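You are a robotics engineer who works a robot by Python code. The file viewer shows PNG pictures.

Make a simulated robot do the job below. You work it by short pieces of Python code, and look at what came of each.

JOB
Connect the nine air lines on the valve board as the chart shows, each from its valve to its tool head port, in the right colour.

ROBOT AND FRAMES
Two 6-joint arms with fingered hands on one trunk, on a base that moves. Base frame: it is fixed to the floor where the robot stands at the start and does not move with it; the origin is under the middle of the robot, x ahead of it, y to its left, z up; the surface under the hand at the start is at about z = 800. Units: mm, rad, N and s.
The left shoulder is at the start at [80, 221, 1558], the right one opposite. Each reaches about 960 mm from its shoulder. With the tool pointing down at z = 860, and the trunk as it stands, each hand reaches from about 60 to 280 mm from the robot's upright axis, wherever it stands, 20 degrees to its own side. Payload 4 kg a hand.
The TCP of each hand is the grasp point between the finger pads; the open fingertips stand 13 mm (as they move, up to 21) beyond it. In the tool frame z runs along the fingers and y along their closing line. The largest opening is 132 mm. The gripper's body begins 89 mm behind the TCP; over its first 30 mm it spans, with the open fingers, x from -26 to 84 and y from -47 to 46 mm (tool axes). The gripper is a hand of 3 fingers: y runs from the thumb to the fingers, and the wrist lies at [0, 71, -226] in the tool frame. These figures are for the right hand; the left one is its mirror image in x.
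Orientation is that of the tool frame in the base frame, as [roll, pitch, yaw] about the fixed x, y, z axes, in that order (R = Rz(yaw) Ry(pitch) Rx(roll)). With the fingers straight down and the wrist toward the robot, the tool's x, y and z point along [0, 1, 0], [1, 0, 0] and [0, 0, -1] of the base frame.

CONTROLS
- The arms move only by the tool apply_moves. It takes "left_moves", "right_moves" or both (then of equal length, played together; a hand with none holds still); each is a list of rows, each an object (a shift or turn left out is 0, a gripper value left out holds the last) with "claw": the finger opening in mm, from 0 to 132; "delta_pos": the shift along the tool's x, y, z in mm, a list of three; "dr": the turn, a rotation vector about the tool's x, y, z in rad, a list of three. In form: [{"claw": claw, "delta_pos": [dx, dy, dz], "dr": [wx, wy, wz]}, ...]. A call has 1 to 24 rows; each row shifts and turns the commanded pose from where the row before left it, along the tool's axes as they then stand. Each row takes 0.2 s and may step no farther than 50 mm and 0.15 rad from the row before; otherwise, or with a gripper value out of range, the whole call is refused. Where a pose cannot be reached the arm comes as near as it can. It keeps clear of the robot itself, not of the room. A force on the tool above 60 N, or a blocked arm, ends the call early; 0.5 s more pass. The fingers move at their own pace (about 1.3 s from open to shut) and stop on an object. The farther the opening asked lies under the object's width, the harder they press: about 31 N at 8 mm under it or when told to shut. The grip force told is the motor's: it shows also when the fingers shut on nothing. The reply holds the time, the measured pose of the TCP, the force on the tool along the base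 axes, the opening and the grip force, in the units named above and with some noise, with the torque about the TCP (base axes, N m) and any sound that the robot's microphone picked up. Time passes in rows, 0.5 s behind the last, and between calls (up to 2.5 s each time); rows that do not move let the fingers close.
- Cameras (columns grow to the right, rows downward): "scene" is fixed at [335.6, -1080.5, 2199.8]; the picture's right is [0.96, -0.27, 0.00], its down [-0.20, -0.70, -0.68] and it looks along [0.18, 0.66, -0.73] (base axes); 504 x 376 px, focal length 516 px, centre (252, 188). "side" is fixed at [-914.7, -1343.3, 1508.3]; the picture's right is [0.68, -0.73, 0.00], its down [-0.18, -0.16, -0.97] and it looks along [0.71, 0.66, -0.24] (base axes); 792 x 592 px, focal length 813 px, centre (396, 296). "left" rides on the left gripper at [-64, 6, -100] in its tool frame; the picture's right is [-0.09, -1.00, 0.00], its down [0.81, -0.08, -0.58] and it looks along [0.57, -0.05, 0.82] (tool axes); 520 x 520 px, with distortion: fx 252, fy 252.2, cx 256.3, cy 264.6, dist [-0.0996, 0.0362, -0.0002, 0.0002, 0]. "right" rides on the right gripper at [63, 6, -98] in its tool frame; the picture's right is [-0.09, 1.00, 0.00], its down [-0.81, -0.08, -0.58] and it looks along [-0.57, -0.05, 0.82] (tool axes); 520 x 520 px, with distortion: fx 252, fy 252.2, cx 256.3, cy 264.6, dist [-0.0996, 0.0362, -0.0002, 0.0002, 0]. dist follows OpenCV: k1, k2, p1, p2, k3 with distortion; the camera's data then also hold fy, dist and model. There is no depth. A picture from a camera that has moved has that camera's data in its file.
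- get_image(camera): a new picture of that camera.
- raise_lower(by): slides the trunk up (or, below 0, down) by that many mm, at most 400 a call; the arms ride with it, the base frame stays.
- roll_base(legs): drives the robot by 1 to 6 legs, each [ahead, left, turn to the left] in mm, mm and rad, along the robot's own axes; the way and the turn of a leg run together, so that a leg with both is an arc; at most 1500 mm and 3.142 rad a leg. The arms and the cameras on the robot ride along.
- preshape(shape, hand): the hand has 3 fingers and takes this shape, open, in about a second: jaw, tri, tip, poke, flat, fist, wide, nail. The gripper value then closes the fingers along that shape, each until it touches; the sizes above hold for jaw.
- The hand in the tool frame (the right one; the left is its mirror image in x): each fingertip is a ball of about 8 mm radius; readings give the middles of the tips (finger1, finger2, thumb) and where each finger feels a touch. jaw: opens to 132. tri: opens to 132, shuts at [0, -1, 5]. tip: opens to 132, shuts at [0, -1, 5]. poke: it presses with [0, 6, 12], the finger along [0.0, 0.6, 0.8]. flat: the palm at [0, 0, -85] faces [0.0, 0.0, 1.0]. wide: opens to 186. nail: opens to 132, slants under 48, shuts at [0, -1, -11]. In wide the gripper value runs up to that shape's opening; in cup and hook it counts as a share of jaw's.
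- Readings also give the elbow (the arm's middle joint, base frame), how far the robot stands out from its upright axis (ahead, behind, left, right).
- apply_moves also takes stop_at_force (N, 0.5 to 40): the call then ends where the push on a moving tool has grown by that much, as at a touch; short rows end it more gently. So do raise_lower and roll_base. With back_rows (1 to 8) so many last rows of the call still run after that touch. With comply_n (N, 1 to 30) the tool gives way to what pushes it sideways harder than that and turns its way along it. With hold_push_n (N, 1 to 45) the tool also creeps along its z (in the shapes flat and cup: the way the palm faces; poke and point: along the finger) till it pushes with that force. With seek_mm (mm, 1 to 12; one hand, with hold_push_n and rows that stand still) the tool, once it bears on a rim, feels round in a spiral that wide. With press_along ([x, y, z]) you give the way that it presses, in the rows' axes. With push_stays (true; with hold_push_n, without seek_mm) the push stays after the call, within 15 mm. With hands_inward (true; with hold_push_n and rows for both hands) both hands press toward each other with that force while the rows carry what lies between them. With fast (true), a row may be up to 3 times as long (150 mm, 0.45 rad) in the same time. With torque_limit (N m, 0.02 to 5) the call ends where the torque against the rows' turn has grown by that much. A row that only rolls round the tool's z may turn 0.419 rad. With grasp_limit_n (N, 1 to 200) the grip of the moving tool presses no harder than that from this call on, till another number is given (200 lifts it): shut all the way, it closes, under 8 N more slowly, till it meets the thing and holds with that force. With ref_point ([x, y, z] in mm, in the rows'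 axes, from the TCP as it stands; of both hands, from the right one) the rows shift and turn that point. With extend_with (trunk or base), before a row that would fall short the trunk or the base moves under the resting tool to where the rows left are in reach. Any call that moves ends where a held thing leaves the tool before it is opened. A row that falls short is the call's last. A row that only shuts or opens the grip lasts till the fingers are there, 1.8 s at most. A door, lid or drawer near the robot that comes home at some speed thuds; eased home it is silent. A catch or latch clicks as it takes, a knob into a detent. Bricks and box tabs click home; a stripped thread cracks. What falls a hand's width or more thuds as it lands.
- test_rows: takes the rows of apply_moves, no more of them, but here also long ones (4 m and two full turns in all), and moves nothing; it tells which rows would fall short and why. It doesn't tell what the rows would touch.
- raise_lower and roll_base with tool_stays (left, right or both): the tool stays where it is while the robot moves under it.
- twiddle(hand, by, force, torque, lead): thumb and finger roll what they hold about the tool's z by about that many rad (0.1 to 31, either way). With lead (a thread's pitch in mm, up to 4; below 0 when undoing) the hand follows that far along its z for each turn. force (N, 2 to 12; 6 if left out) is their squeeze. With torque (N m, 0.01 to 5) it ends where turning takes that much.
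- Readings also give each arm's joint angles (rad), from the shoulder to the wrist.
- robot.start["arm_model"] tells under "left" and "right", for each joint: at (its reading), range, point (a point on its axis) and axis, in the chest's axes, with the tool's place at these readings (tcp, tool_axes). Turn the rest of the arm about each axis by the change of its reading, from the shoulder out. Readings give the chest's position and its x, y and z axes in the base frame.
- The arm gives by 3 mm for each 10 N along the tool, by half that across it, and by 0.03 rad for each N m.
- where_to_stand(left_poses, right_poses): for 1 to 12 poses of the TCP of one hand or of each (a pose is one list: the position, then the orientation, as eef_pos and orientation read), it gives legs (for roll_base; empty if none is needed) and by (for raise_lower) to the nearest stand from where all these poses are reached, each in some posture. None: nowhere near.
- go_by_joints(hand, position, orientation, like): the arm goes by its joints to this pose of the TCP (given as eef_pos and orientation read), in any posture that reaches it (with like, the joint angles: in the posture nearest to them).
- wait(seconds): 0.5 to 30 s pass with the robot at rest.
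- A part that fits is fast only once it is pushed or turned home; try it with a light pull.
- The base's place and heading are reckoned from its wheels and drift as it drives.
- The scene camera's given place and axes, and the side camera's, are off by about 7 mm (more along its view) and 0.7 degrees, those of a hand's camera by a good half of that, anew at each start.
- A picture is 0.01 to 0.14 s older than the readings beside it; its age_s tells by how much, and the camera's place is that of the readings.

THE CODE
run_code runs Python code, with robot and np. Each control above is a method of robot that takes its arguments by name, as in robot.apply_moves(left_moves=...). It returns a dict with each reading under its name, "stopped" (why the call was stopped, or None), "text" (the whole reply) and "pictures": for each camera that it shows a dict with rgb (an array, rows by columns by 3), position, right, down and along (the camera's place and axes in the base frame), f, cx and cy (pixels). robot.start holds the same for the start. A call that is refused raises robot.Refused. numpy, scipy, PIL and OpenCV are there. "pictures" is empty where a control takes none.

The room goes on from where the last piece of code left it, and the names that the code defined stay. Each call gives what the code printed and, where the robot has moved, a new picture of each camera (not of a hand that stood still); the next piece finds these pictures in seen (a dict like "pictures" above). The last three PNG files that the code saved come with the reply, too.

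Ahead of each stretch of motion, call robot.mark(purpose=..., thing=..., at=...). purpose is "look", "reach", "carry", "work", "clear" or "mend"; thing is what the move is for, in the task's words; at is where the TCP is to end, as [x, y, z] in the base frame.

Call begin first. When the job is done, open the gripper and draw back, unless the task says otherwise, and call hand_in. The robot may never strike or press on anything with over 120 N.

Request:
begin()

```text
The code runs in /workdir/runs/start0.
clock: 0.0
left_eef_pos: [728.0, 221.6, 1027.8]
left_orientation: [2.642, 0.0, 1.57]
left_wrist_force: [-0.2, -0.3, -0.1]
left_ft_torque: [0.04, -0.01, 0.02]
left_grip_width: 132.1
left_gripper_force: 0.1
left_shape: jaw
left_fingertips: [[-12.6, 73.8, 5.3], [12.2, 74.4, 5.1], [-0.3, -74.5, 4.4]]
left_joint angles: [0.0, 0.639, 0.0, 0.99, 0.0, -1.826, 0.0]
left_elbow: [332.8, 224.1, 1281.3]
right_eef_pos: [622.0, -86.6, 985.8]
right_orientation: [-3.139, 0.001, 1.571]
right_wrist_force: [0.5, 0.1, -0.7]
right_ft_torque: [0.01, 0.02, 0.0]
right_grip_width: 131.9
right_gripper_force: 0.1
right_shape: jaw
right_fingertips: [[11.8, 74.2, 4.8], [-11.7, 73.8, 4.4], [-0.1, -75.1, 4.0]]
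right_joint angles: [-0.218, 0.81, 0.0, 0.536, 0.155, -2.025, 0.237]
right_elbow: [371.8, -155.8, 1328.1]
trunk travel left (down, up): [-811.0, 29.0]
robot x, y, heading: [1.7, -1.5, 0.001]
stands out: [807.0, 290.0, 293.0, 306.0]
chest position: [4.2, 0.5, 1558.2]
chest axes: [[1.0, 0.0, -0.0037], [0.0, 1.0, -0.0004], [0.0037, 0.0004, 1.0]]
at 0 s; pictures: scene, right, left, side
```

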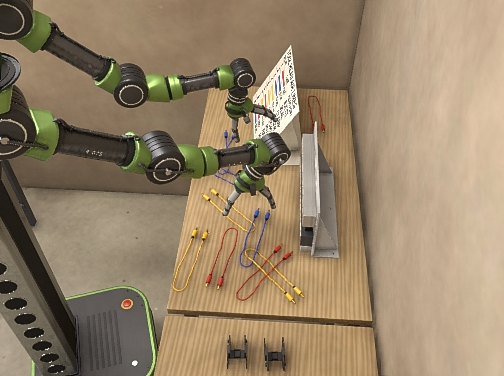

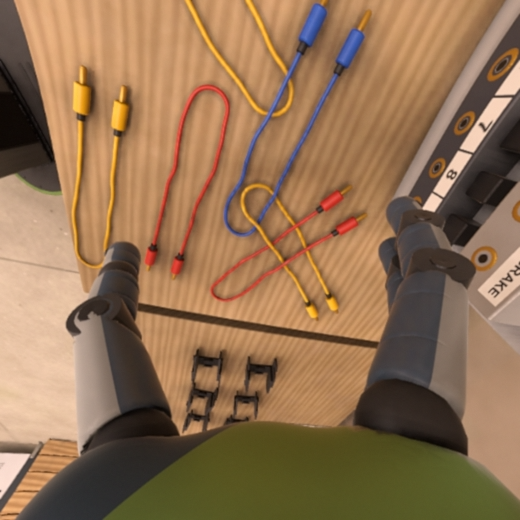

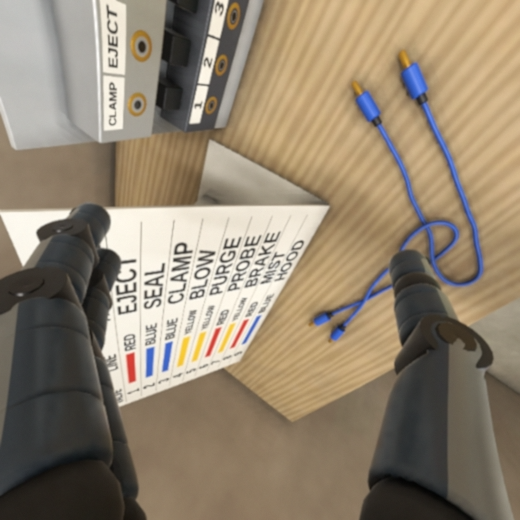

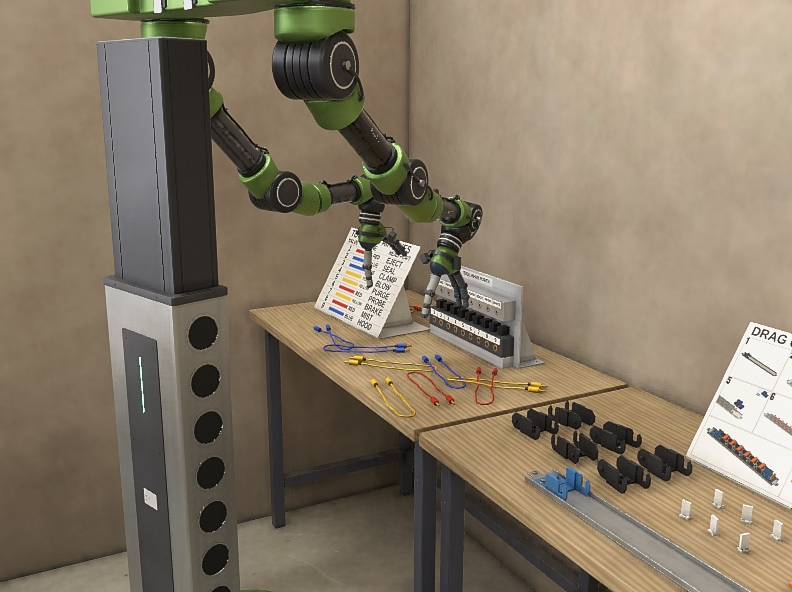

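```python
import cv2, json, os
from PIL import Image
print(os.getcwd())
st=robot.start
for k,v in st.items():
    if k not in('pictures','text'): print(k, v)
for c,p in st['pictures'].items():
    print(c,{k:v for k,v in p.items() if k!='rgb'})
def save(img,name,box=None,s=3):
    if box: img=img[box[1]:box[3],box[0]:box[2]]
    im=cv2.resize(img,None,fx=s,fy=s,interpolation=cv2.INTER_CUBIC)
    Image.fromarray(im).save(name)
P=st['pictures']
save(P['side']['rgb'],'a.png',(290,210,580,430),5)
save(P['scene']['rgb'],'b.png',(150,30,380,330),5)
save(P['right']['rgb'],'c.png',None,2.5)
```

```text
/workdir/runs/start0
stopped None
clock 0.0
left_eef_pos [728.0, 221.6, 1027.8]
left_orientation [2.642, 0.0, 1.57]
left_wrist_force [-0.2, -0.3, -0.1]
left_ft_torque [0.04, -0.01, 0.02]
left_grip_width 132.1
left_gripper_force 0.1
left_shape jaw
left_fingertips [[-12.6, 73.8, 5.3], [12.2, 74.4, 5.1], [-0.3, -74.5, 4.4]]
left_joint angles [0.0, 0.639, 0.0, 0.99, 0.0, -1.826, 0.0]
left_elbow [332.8, 224.1, 1281.3]
right_eef_pos [622.0, -86.6, 985.8]
right_orientation [-3.139, 0.001, 1.571]
right_wrist_force [0.5, 0.1, -0.7]
right_ft_torque [0.01, 0.02, 0.0]
right_grip_width 131.9
right_gripper_force 0.1
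right_shape jaw
right_fingertips [[11.8, 74.2, 4.8], [-11.7, 73.8, 4.4], [-0.1, -75.1, 4.0]]
right_joint angles [-0.218, 0.81, 0.0, 0.536, 0.155, -2.025, 0.237]
right_elbow [371.8, -155.8, 1328.1]
trunk travel left (down, up) [-811.0, 29.0]
robot x, y, heading [1.7, -1.5, 0.001]
stands out [807.0, 290.0, 293.0, 306.0]
chest position [4.2, 0.5, 1558.2]
chest axes [[1.0, 0.0, -0.0037], [0.0, 1.0, -0.0004], [0.0037, 0.0004, 1.0]]
arm_model {'left': {'at': [0.0, 0.63931, 0.0, 0.99013, 0.0, -1.82492, 0.00035], 'range': [[-1.8675, 1.8675], [-1.15192, 2.16421], [0.0, 0.0], [0.03491, 2.56563], [-2.86234, 2.86234], [-2.00713, 2.00713], [-3.00197, 3.00197]], 'point': [[73.8, 220.2, 104.1], [74.2, 220.2, 0.5], [141.6, 220.3, -89.5], [329.4, 220.3, -276.8], [441.0, 220.3, -307.9], [673.1, 220.3, -293.4], [659.8, 220.4, -362.1]], 'axis': [[-0.0037, -0.0004, 1.0], [0.0, -1.0, -0.0004], [0.0, 0.0, 0.0], [0.0, -1.0, -0.0004], [-0.9981, 0.0, -0.0623], [0.0, -1.0, -0.0004], [0.1906, -0.0004, 0.9817]], 'slides': [False, False, False, False, False, False, False], 'tcp': [720.7, 220.5, -525.0], 'tool_axes': [[-0.0003, 1.0, 0.0004], [0.8745, 0.0001, 0.485], [0.485, 0.0005, -0.8745]]}, 'right': {'at': [-0.21782, 0.81018, 0.0, 0.53564, 0.15464, -2.02511, 0.23649], 'range': [[-1.8675, 1.8675], [-1.15192, 2.16421], [0.0, 0.0], [0.03491, 2.56563], [-2.86234, 2.86234], [-2.00713, 2.00713], [-3.00197, 3.00197]], 'point': [[73.8, -221.5, 103.9], [74.2, -221.4, 0.3], [154.1, -203.8, -76.9], [365.8, -157.0, -229.6], [461.9, -135.8, -290.6], [683.5, -86.7, -341.6], [638.8, -86.7, -395.5]], 'axis': [[0.0037, 0.0004, -1.0], [0.2161, -0.9764, 0.0004], [0.0, 0.0, 0.0], [0.2161, -0.9764, 0.0004], [0.9526, 0.2107, -0.2195], [0.1805, -0.9721, -0.1498], [-0.6381, 0.0001, -0.7699]], 'slides': [False, False, False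, False, False, False, False], 'tcp': [614.2, -86.7, -567.7], 'tool_axes': [[-0.0001, 1.0, 0.0003], [1.0, 0.0001, 0.0061], [0.0061, 0.0003, -1.0]]}}
scene {'position': array([  335.6, -1080.5,  2199.8]), 'right': array([ 0.9629, -0.2697,  0.    ]), 'down': array([-0.1966, -0.7018, -0.6847]), 'along': array([ 0.1847,  0.6593, -0.7288]), 'f': 516.5, 'cx': 252.0, 'cy': 188.0, 'age_s': 0.046}
right {'position': array([ 627. ,  -22. , 1084.2]), 'right': array([ 0.9957, -0.0921, -0.001 ]), 'down': array([-0.0747, -0.8135,  0.5767]), 'along': array([-0.0539, -0.5741, -0.817 ]), 'f': 252.0, 'cx': 256.3, 'cy': 264.6, 'fy': 252.2, 'dist': array([-0.0996,  0.0362, -0.0002,  0.0002,  0.    ]), 'model': 'radial', 'age_s': 0.039}
left {'position': array([ 686.6,  156. , 1117. ]), 'right': array([-0.8743, -0.0944, -0.4761]), 'down': array([-0.3424,  0.8151,  0.4674]), 'along': array([ 0.3439,  0.5716, -0.745 ]), 'f': 252.0, 'cx': 256.3, 'cy': 264.6, 'fy': 252.2, 'dist': array([-0.0996,  0.0362, -0.0002,  0.0002,  0.    ]), 'model': 'radial', 'age_s': 0.024}
side {'position': array([ -914.7, -1343.3,  1508.3]), 'right': array([ 0.6817, -0.7316,  0.    ]), 'down': array([-0.1757, -0.1637, -0.9707]), 'along': array([ 0.7102,  0.6618, -0.2401]), 'f': 813.3, 'cx': 396.0, 'cy': 296.0, 'age_s': 0.027}
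at 0 s; pictures: a.png, b.png, c.png
```

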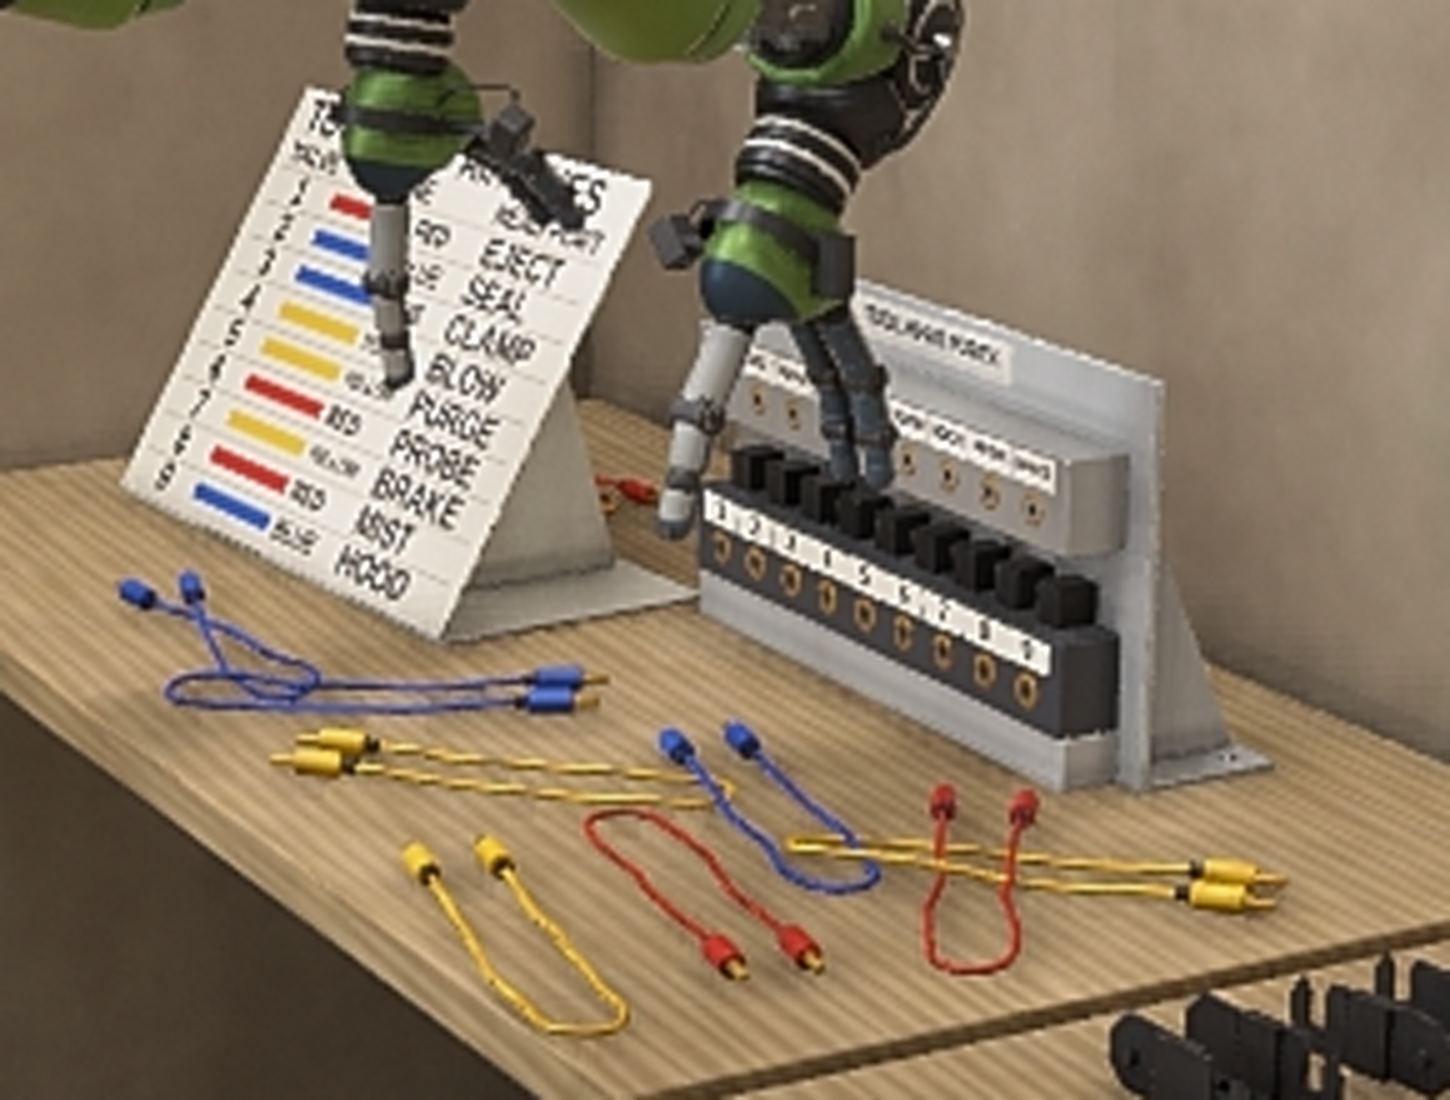

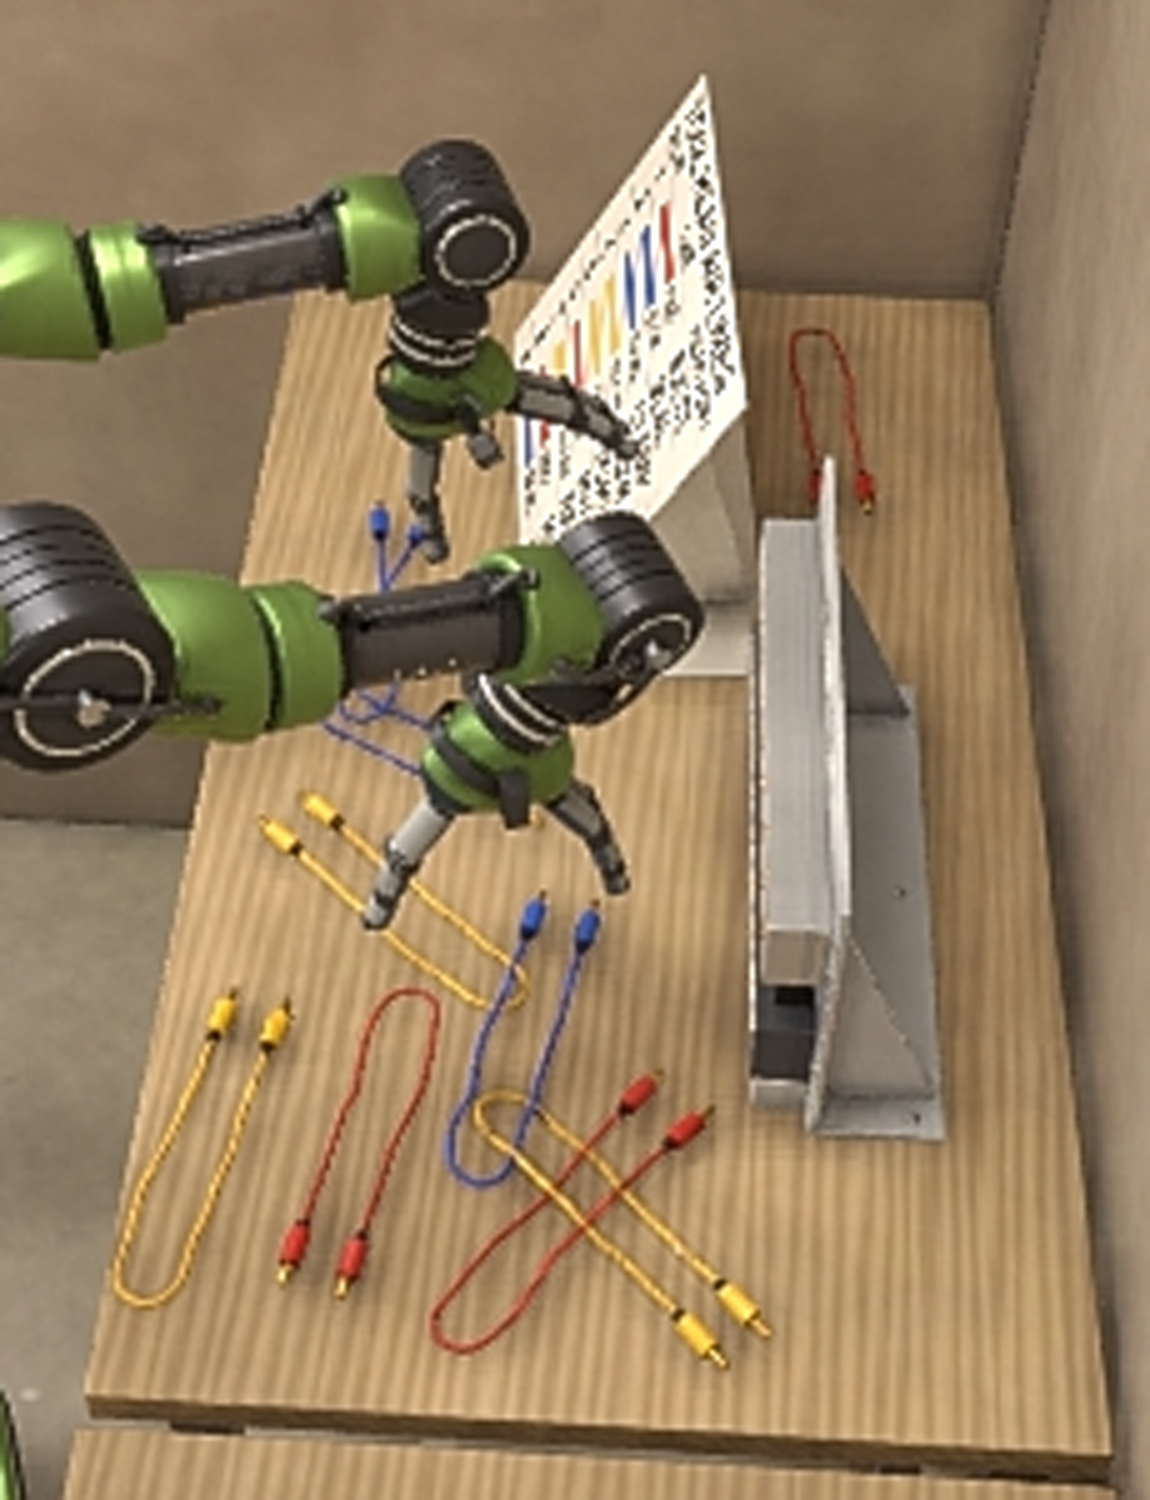

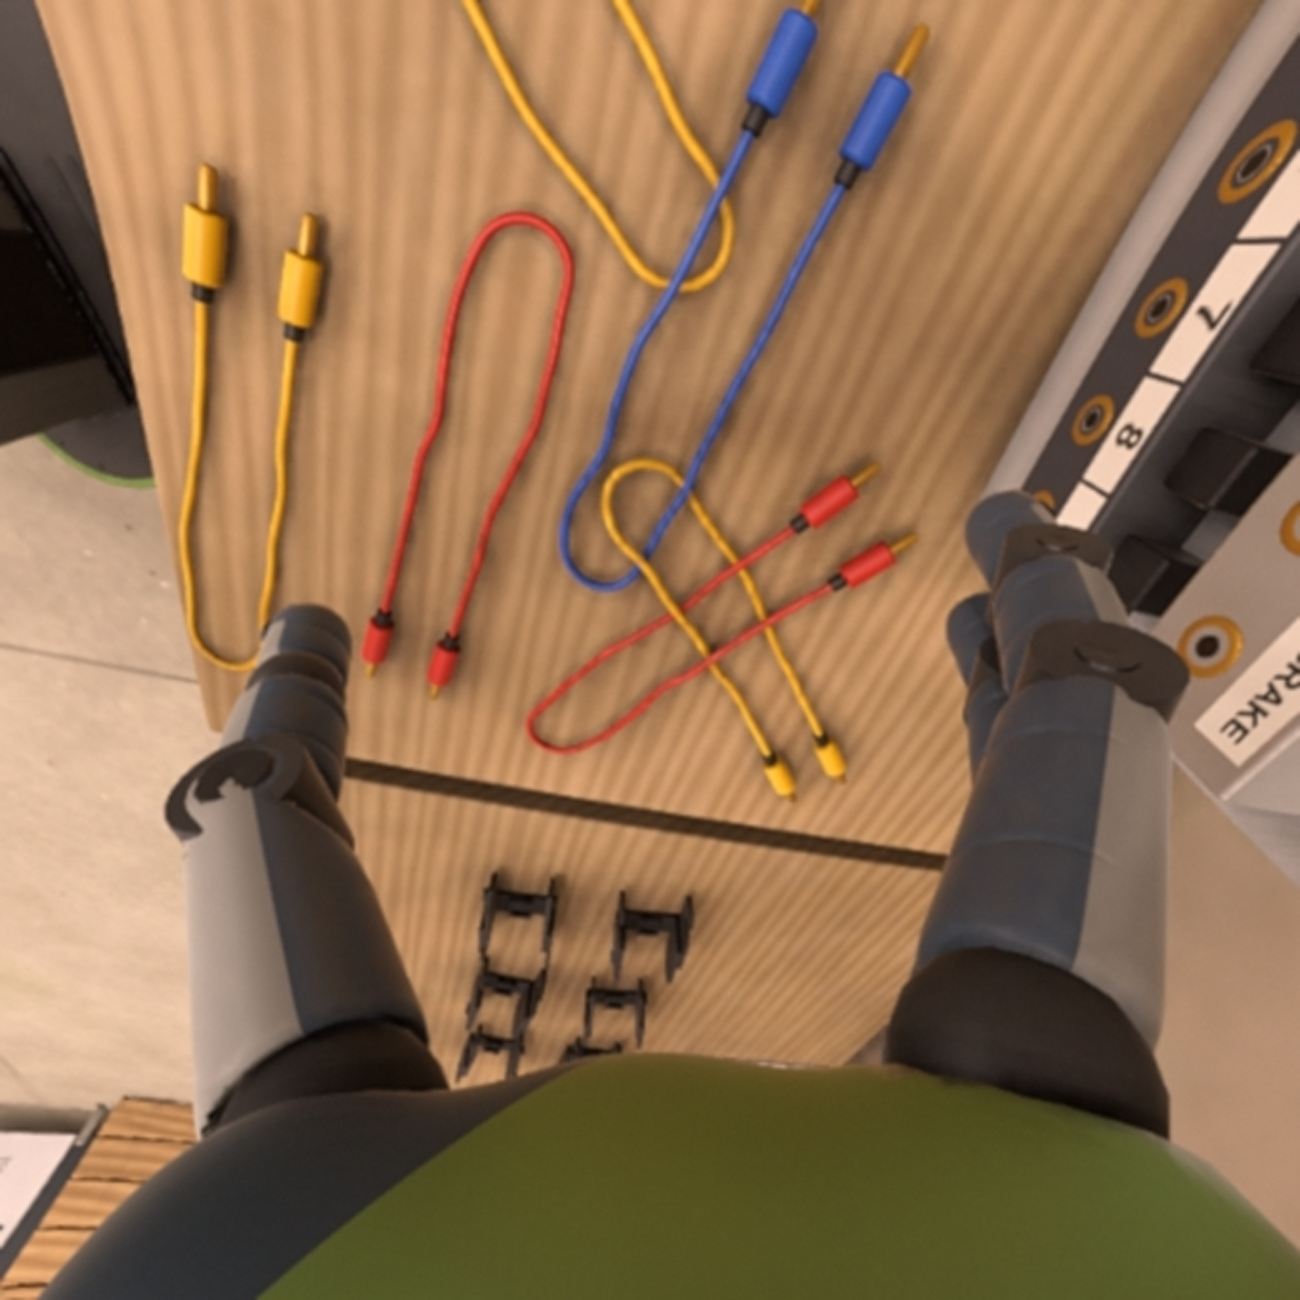

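```python
from scipy.spatial.transform import Rotation as Rot
np.set_printoptions(precision=3,suppress=True,linewidth=160)
def ray(p,uv):
    u,v=uv
    if 'dist' in p:
        K=np.array([[p['f'],0,p['cx']],[0,p['fy'],p['cy']],[0,0,1]])
        x,y=cv2.undistortPointsIter(np.array([[[u,v]]],float),K,np.array(p['dist']),None,None,(3,50,1e-9))[0,0]
    else: x,y=(u-p['cx'])/p['f'],(v-p['cy'])/p['f']
    d=x*np.array(p['right'])+y*np.array(p['down'])+np.array(p['along'])
    return np.array(p['position'],float),d/np.linalg.norm(d)
def proj(p,X):
    X=np.asarray(X,float)-p['position']
    z=X@p['along']; x=X@p['right']/z; y=X@p['down']/z
    if 'dist' in p:
        k1,k2,p1,p2,k3=p['dist']; r2=x*x+y*y; g=1+k1*r2+k2*r2*r2
        x,y=x*g+2*p1*x*y+p2*(r2+2*x*x),y*g+p1*(r2+2*y*y)+2*p2*x*y
        return np.stack([p['cx']+p['f']*x,p['cy']+p['fy']*y],-1)
    return np.stack([p['cx']+p['f']*x,p['cy']+p['f']*y],-1)
def onplane(p,uv,val,ax=2):
    o,d=ray(p,uv); return o+d*(val-o[ax])/d[ax]
def tri(*obs):
    A=np.zeros((3,3));b=np.zeros(3);rs=[ray(p,uv) for p,uv in obs]
    for o,d in rs:
        M=np.eye(3)-np.outer(d,d);A+=M;b+=M@o
    X=np.linalg.solve(A,b)
    return X,[round(float(np.linalg.norm(np.cross(X-o,d))),1) for o,d in rs]
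def grid(img,name,box=None,s=4,step=20):
    if box is None: box=(0,0,img.shape[1],img.shape[0])
    im=cv2.resize(img[box[1]:box[3],box[0]:box[2]],None,fx=s,fy=s,interpolation=cv2.INTER_CUBIC).copy()
    for u in range((box[0]//step+1)*step,box[2],step):
        x=int((u-box[0]+.5)*s); cv2.line(im,(x,0),(x,12),(0,255,255),1); cv2.putText(im,str(u),(x-12,24),0,.4,(0,255,255),1)
    for v in range((box[1]//step+1)*step,box[3],step):
        y=int((v-box[1]+.5)*s); cv2.line(im,(0,y),(12,y),(0,255,255),1); cv2.putText(im,str(v),(14,y+4),0,.4,(0,255,255),1)
    for u in range((box[0]//step+1)*step,box[2],step):
        for v in range((box[1]//step+1)*step,box[3],step):
            cv2.circle(im,(int((u-box[0]+.5)*s),int((v-box[1]+.5)*s)),1,(0,255,255),-1)
    Image.fromarray(im).save(name)
# average several frames of each camera against the grain
def avg(cam,n=6):
    ps=[robot.get_image(camera=cam)['pictures'][cam] for _ in range(n)]
    p=dict(ps[-1]); p['rgb']=np.mean([q['rgb'] for q in ps],0).round().astype(np.uint8)
    for k in('position','right','down','along'): p[k]=np.mean([q[k] for q in ps],0)
    return p
P0={c:avg(c) for c in ('scene','side','left','right')}
grid(P0['left']['rgb'],'a.png',None,2.5,40)
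grid(P0['side']['rgb'],'b.png',(415,255,555,375),10,10)
grid(P0['scene']['rgb'],'c.png',(280,80,360,270),7,10)
```

```text
at 0 s; pictures: a.png, b.png, c.png
```

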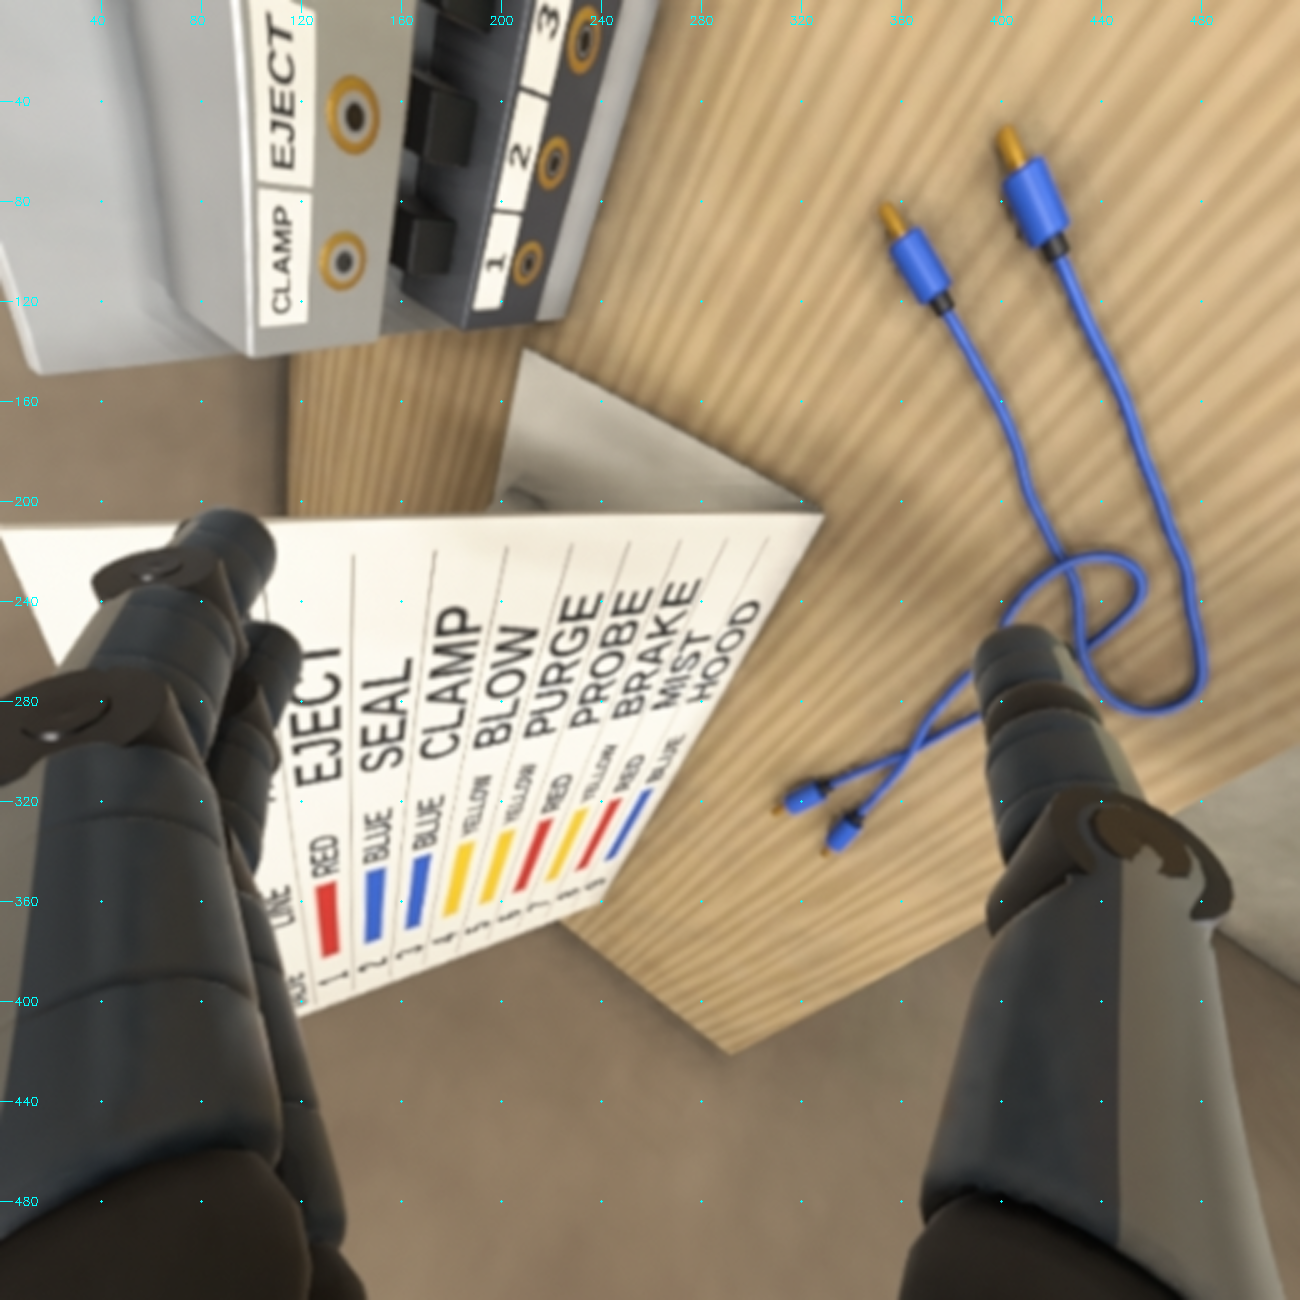

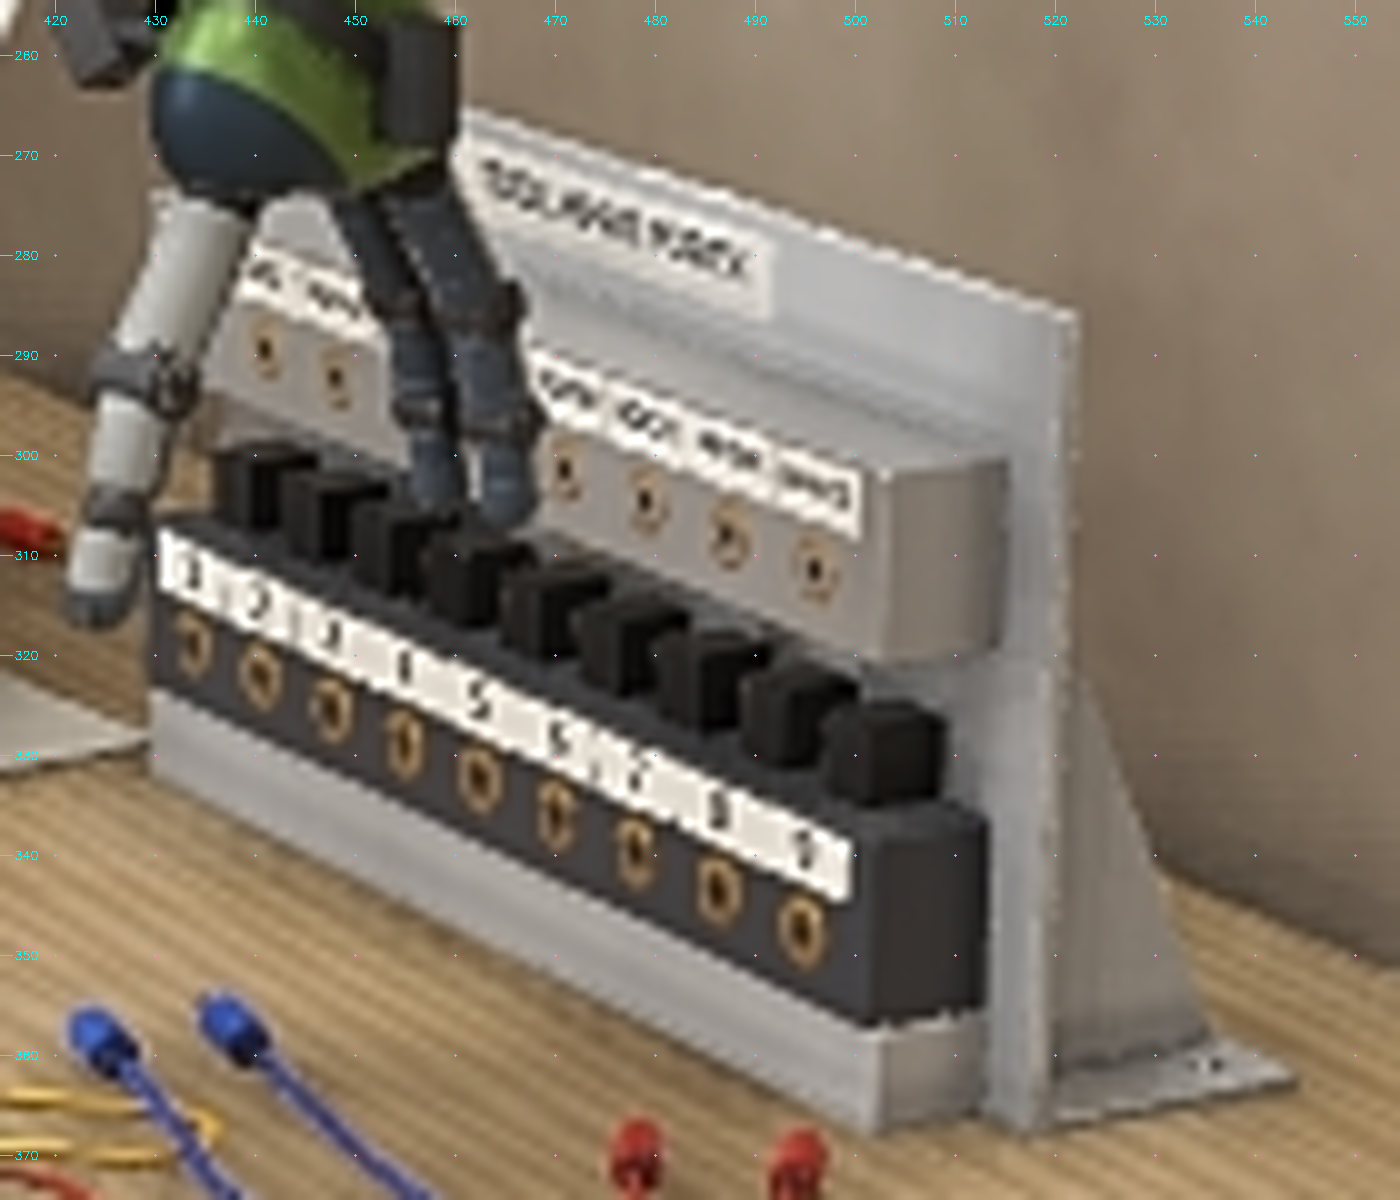

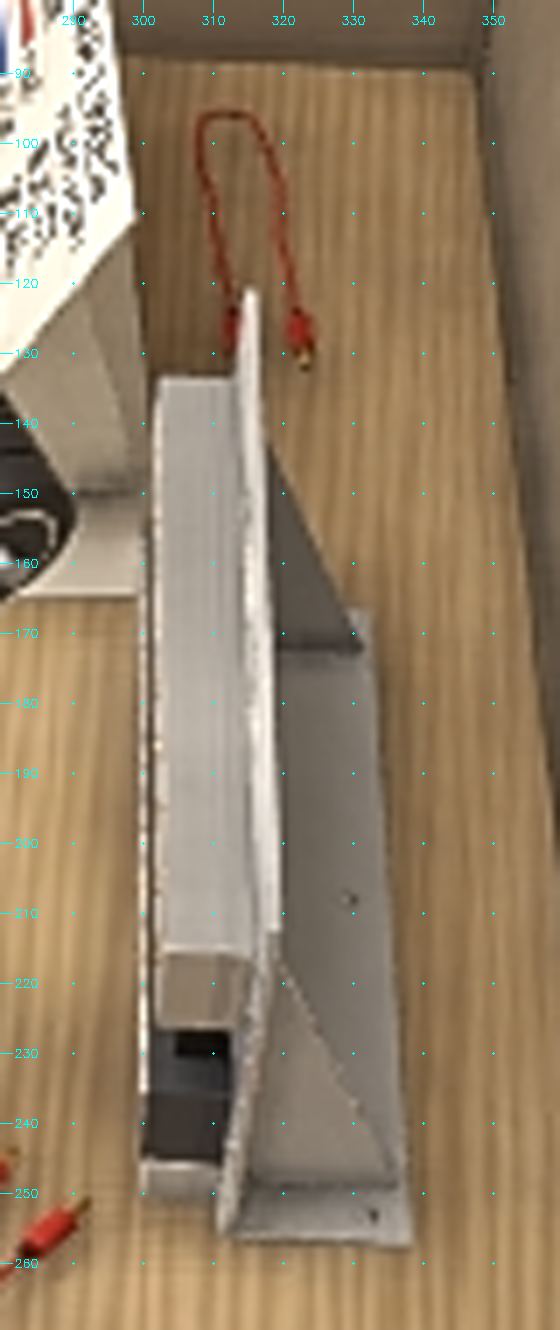

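```python
L,R_,S,C=P0['left'],P0['right'],P0['side'],P0['scene']
for n,o in {'v1':[(L,(210.5,104.7)),(S,(433.5,319))],'v2':[(L,(220.7,64.5)),(S,(440.5,322))],'v3':[(L,(233,16)),(S,(447.7,325.3))],
 'v6':[(R_,(503,64.5)),(S,(470,335.7))],'v7':[(R_,(464,122.5)),(S,(478,339.5))],'v8':[(R_,(436.7,167.3)),(S,(486.2,343.3))],
 'u2':[(L,(141.3,46)),(S,(441,289.5))],'u9':[(R_,(483,258.5)),(S,(496,311.3))]}.items(): print(n,*tri(*o))
# plugs
pl={'Y1a':((82,97),(194.3,233)),'Y1b':((120,115),(205,235.5)),'R1a':((151,256),(208.5,279)),'R1b':((177.5,264),(220.5,281)),
'B1a':((312,24),(256.5,213)),'B1b':((350,48),(267.5,215.5)),'R2a':((331,201),(277.3,248.5)),'R2b':((347,226),(287,255.5)),'Y2a':((311,310),(289.5,296.5)),'Y2b':((332,304),(298,290.5))}
for n,(a,b) in pl.items(): print(n,*tri((R_,a),(C,b)),onplane(R_,a,808),onplane(C,b,808))
for n,uv in {'Y3a':(206,197),'Y3b':(214,191),'R3a':(313,126),'R3b':(322.3,126.5),'R3loop':(312,96),'B3a':(226,134),'tblFR':(168,309),'tblBR':(372,321),'tblBL':(348,89),'tblFL':(209,88),'boardfoot':(300,251),'chart_fr':(256,164)}.items(): print(n,onplane(C,uv,808 if n[0] in 'YRB' else 800))
for n,uv in {'B2a':(367,106),'B2b':(414,81),'B3a':(322,319),'B3b':(337,332.5),'chartcorner':(328,205),'chartback':(209,139),'chartfar':(240,361),'tblFL':(292,421),'board_l':(225,127)}.items(): print(n,onplane(L,uv,808 if n[0]=='B' else 800))
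grid(P0['right']['rgb'],'a.png',(0,0,400,340),3.5,20)
grid(P0['scene']['rgb'],'b.png',(165,120,315,320),7,10)
```

```text
v1 [880.139 171.804 858.852] [3.4, 3.4]
v2 [867.558 134.419 859.293] [3.1, 3.1]
v3 [855.434  97.403 858.858] [2.8, 2.8]
v6 [807.007 -19.149 860.031] [0.2, 0.2]
v7 [796.31  -54.457 858.37 ] [0.8, 0.8]
v8 [785.425 -90.165 857.269] [1.2, 1.2]
u2 [865.869 134.078 958.341] [2.4, 2.4]
u9 [ 773.701 -126.337  953.177] [3.6, 3.6]
Y1a [451.382   4.305 818.204] [16.9, 16.9] [460.857  -5.807 808.   ] [441.518  28.565 808.   ]
Y1b [484.261 -16.023 822.045] [15.7, 15.7] [491.922 -24.848 808.   ] [474.467   8.13  808.   ]
R1a [ 460.399 -179.737  816.272] [14.7, 14.7] [ 470.293 -189.31   808.   ] [ 448.6   -165.614  808.   ]
R1b [ 494.176 -195.457  817.325] [13.0, 13.0] [ 502.704 -205.359  808.   ] [ 483.547 -183.135  808.   ]
B1a [663.404  15.746 859.309] [4.7, 4.7] [677.599  24.011 808.   ] [670.924  57.469 808.   ]
B1b [695.423   1.048 852.21 ] [2.1, 2.1] [711.015   5.641 808.   ] [705.038  35.916 808.   ]
R2a [ 692.871 -125.252  830.325] [3.6, 3.6] [ 702.761 -134.694  808.   ] [ 694.882 -110.399  808.   ]
R2b [ 714.919 -158.194  827.075] [3.0, 3.0] [ 724.864 -168.613  808.   ] [ 717.034 -146.193  808.   ]
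Y2a [ 678.649 -299.561  816.423] [4.8, 4.8] [ 685.28  -309.547  808.   ] [ 675.819 -295.321  808.   ]
Y2b [ 709.254 -287.729  819.123] [4.0, 4.0] [ 717.044 -299.885  808.   ] [ 708.131 -282.12   808.   ]
Y3a [515.073 180.45  808.   ]
Y3b [549.686 201.687 808.   ]
R3a [1028.736  451.385  808.   ]
R3b [1064.898  437.914  808.   ]
R3loop [1096.075  646.466  808.   ]
B3a [667.624 499.851 808.   ]
tblFR [ 307.332 -232.387  800.   ]
tblBR [ 888.937 -437.252  800.   ]
tblBL [1275.782  661.61   800.   ]
tblFL [670.387 839.076 800.   ]
boardfoot [ 766.759 -135.083  800.   ]
chart_fr [739.869 304.915 800.   ]
B2a [726.995 153.359 808.   ]
B2b [692.175 128.848 808.   ]
B3a [702.164 447.304 808.   ]
B3b [672.744 461.816 808.   ]
chartcorner [742.035 267.36  800.   ]
chartback [930.906 217.434 800.   ]
chartfar [846.462 688.346 800.   ]
tblFL [683.469 823.626 800.   ]
board_l [903.639 198.121 800.   ]
at 0 s; pictures: a.png, b.png
```

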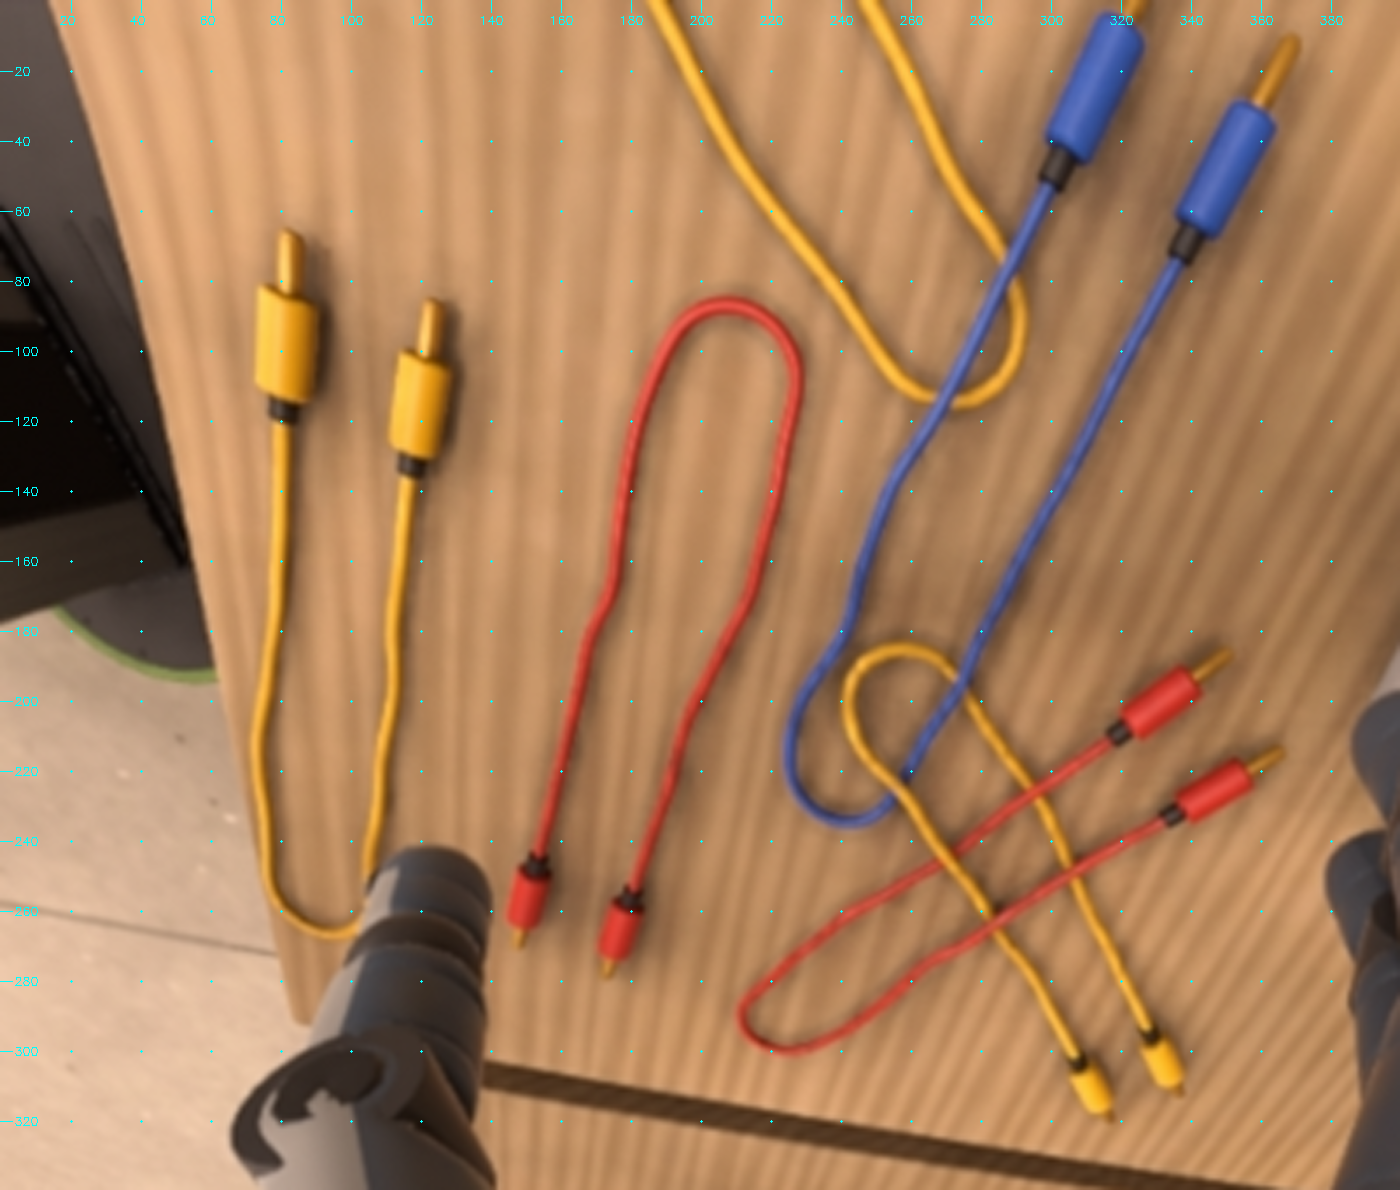

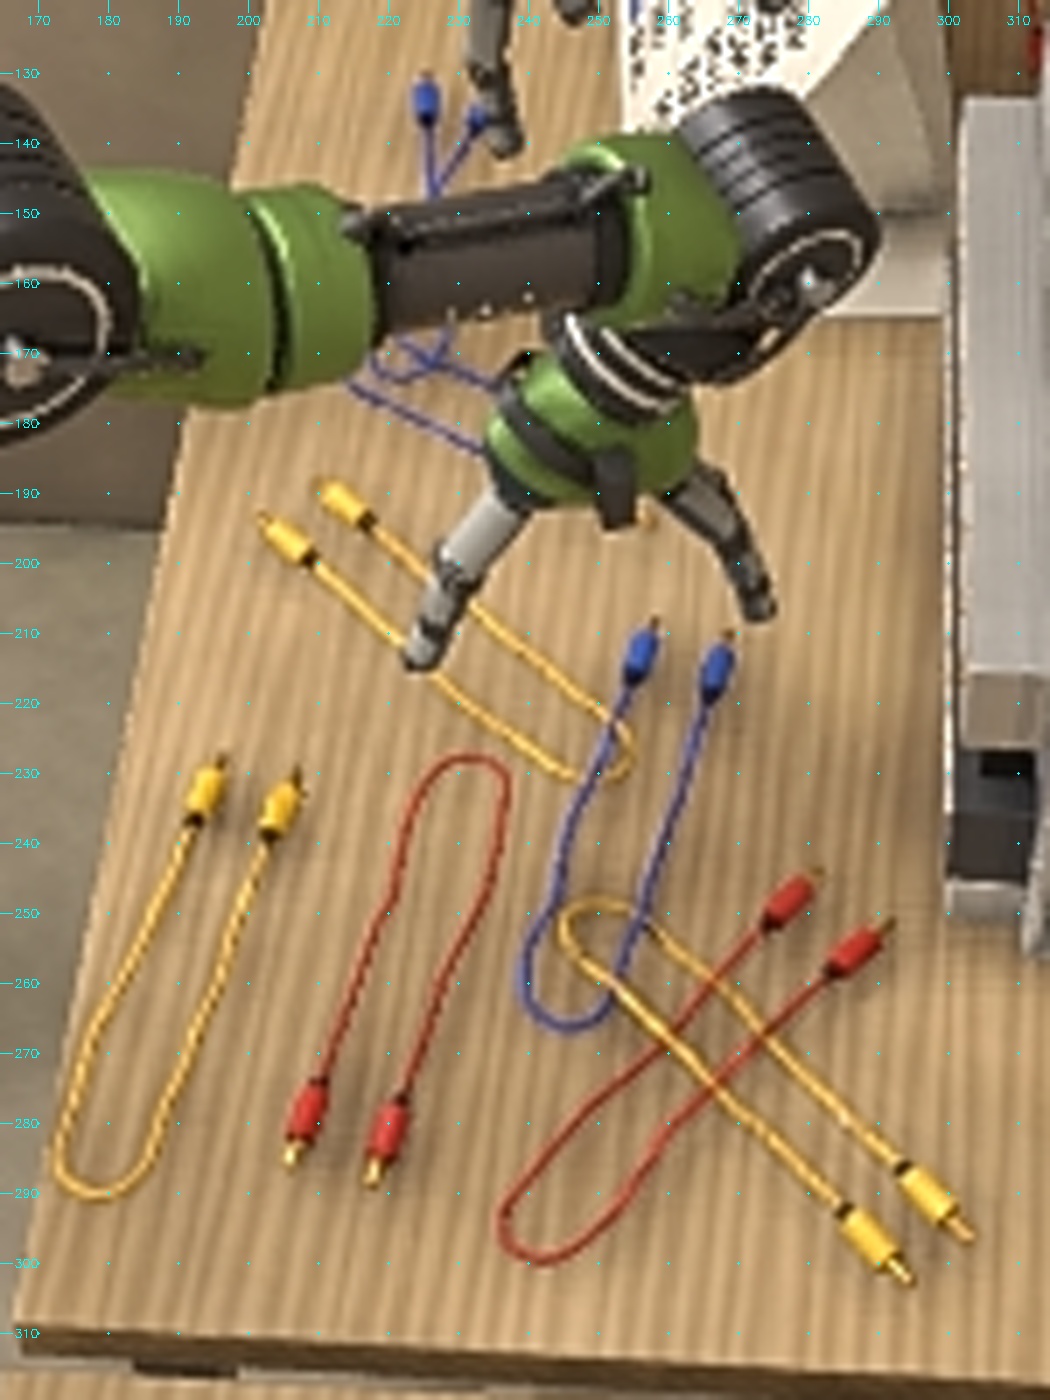

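```python
grid(S['rgb'],'a.png',(300,215,470,365),8,10)
grid(C['rgb'],'b.png',(215,35,355,225),7,10)
grid(S['rgb'],'c.png',(230,280,660,592),3.2,20)
```

```text
at 0 s; pictures: a.png, b.png, c.png
```

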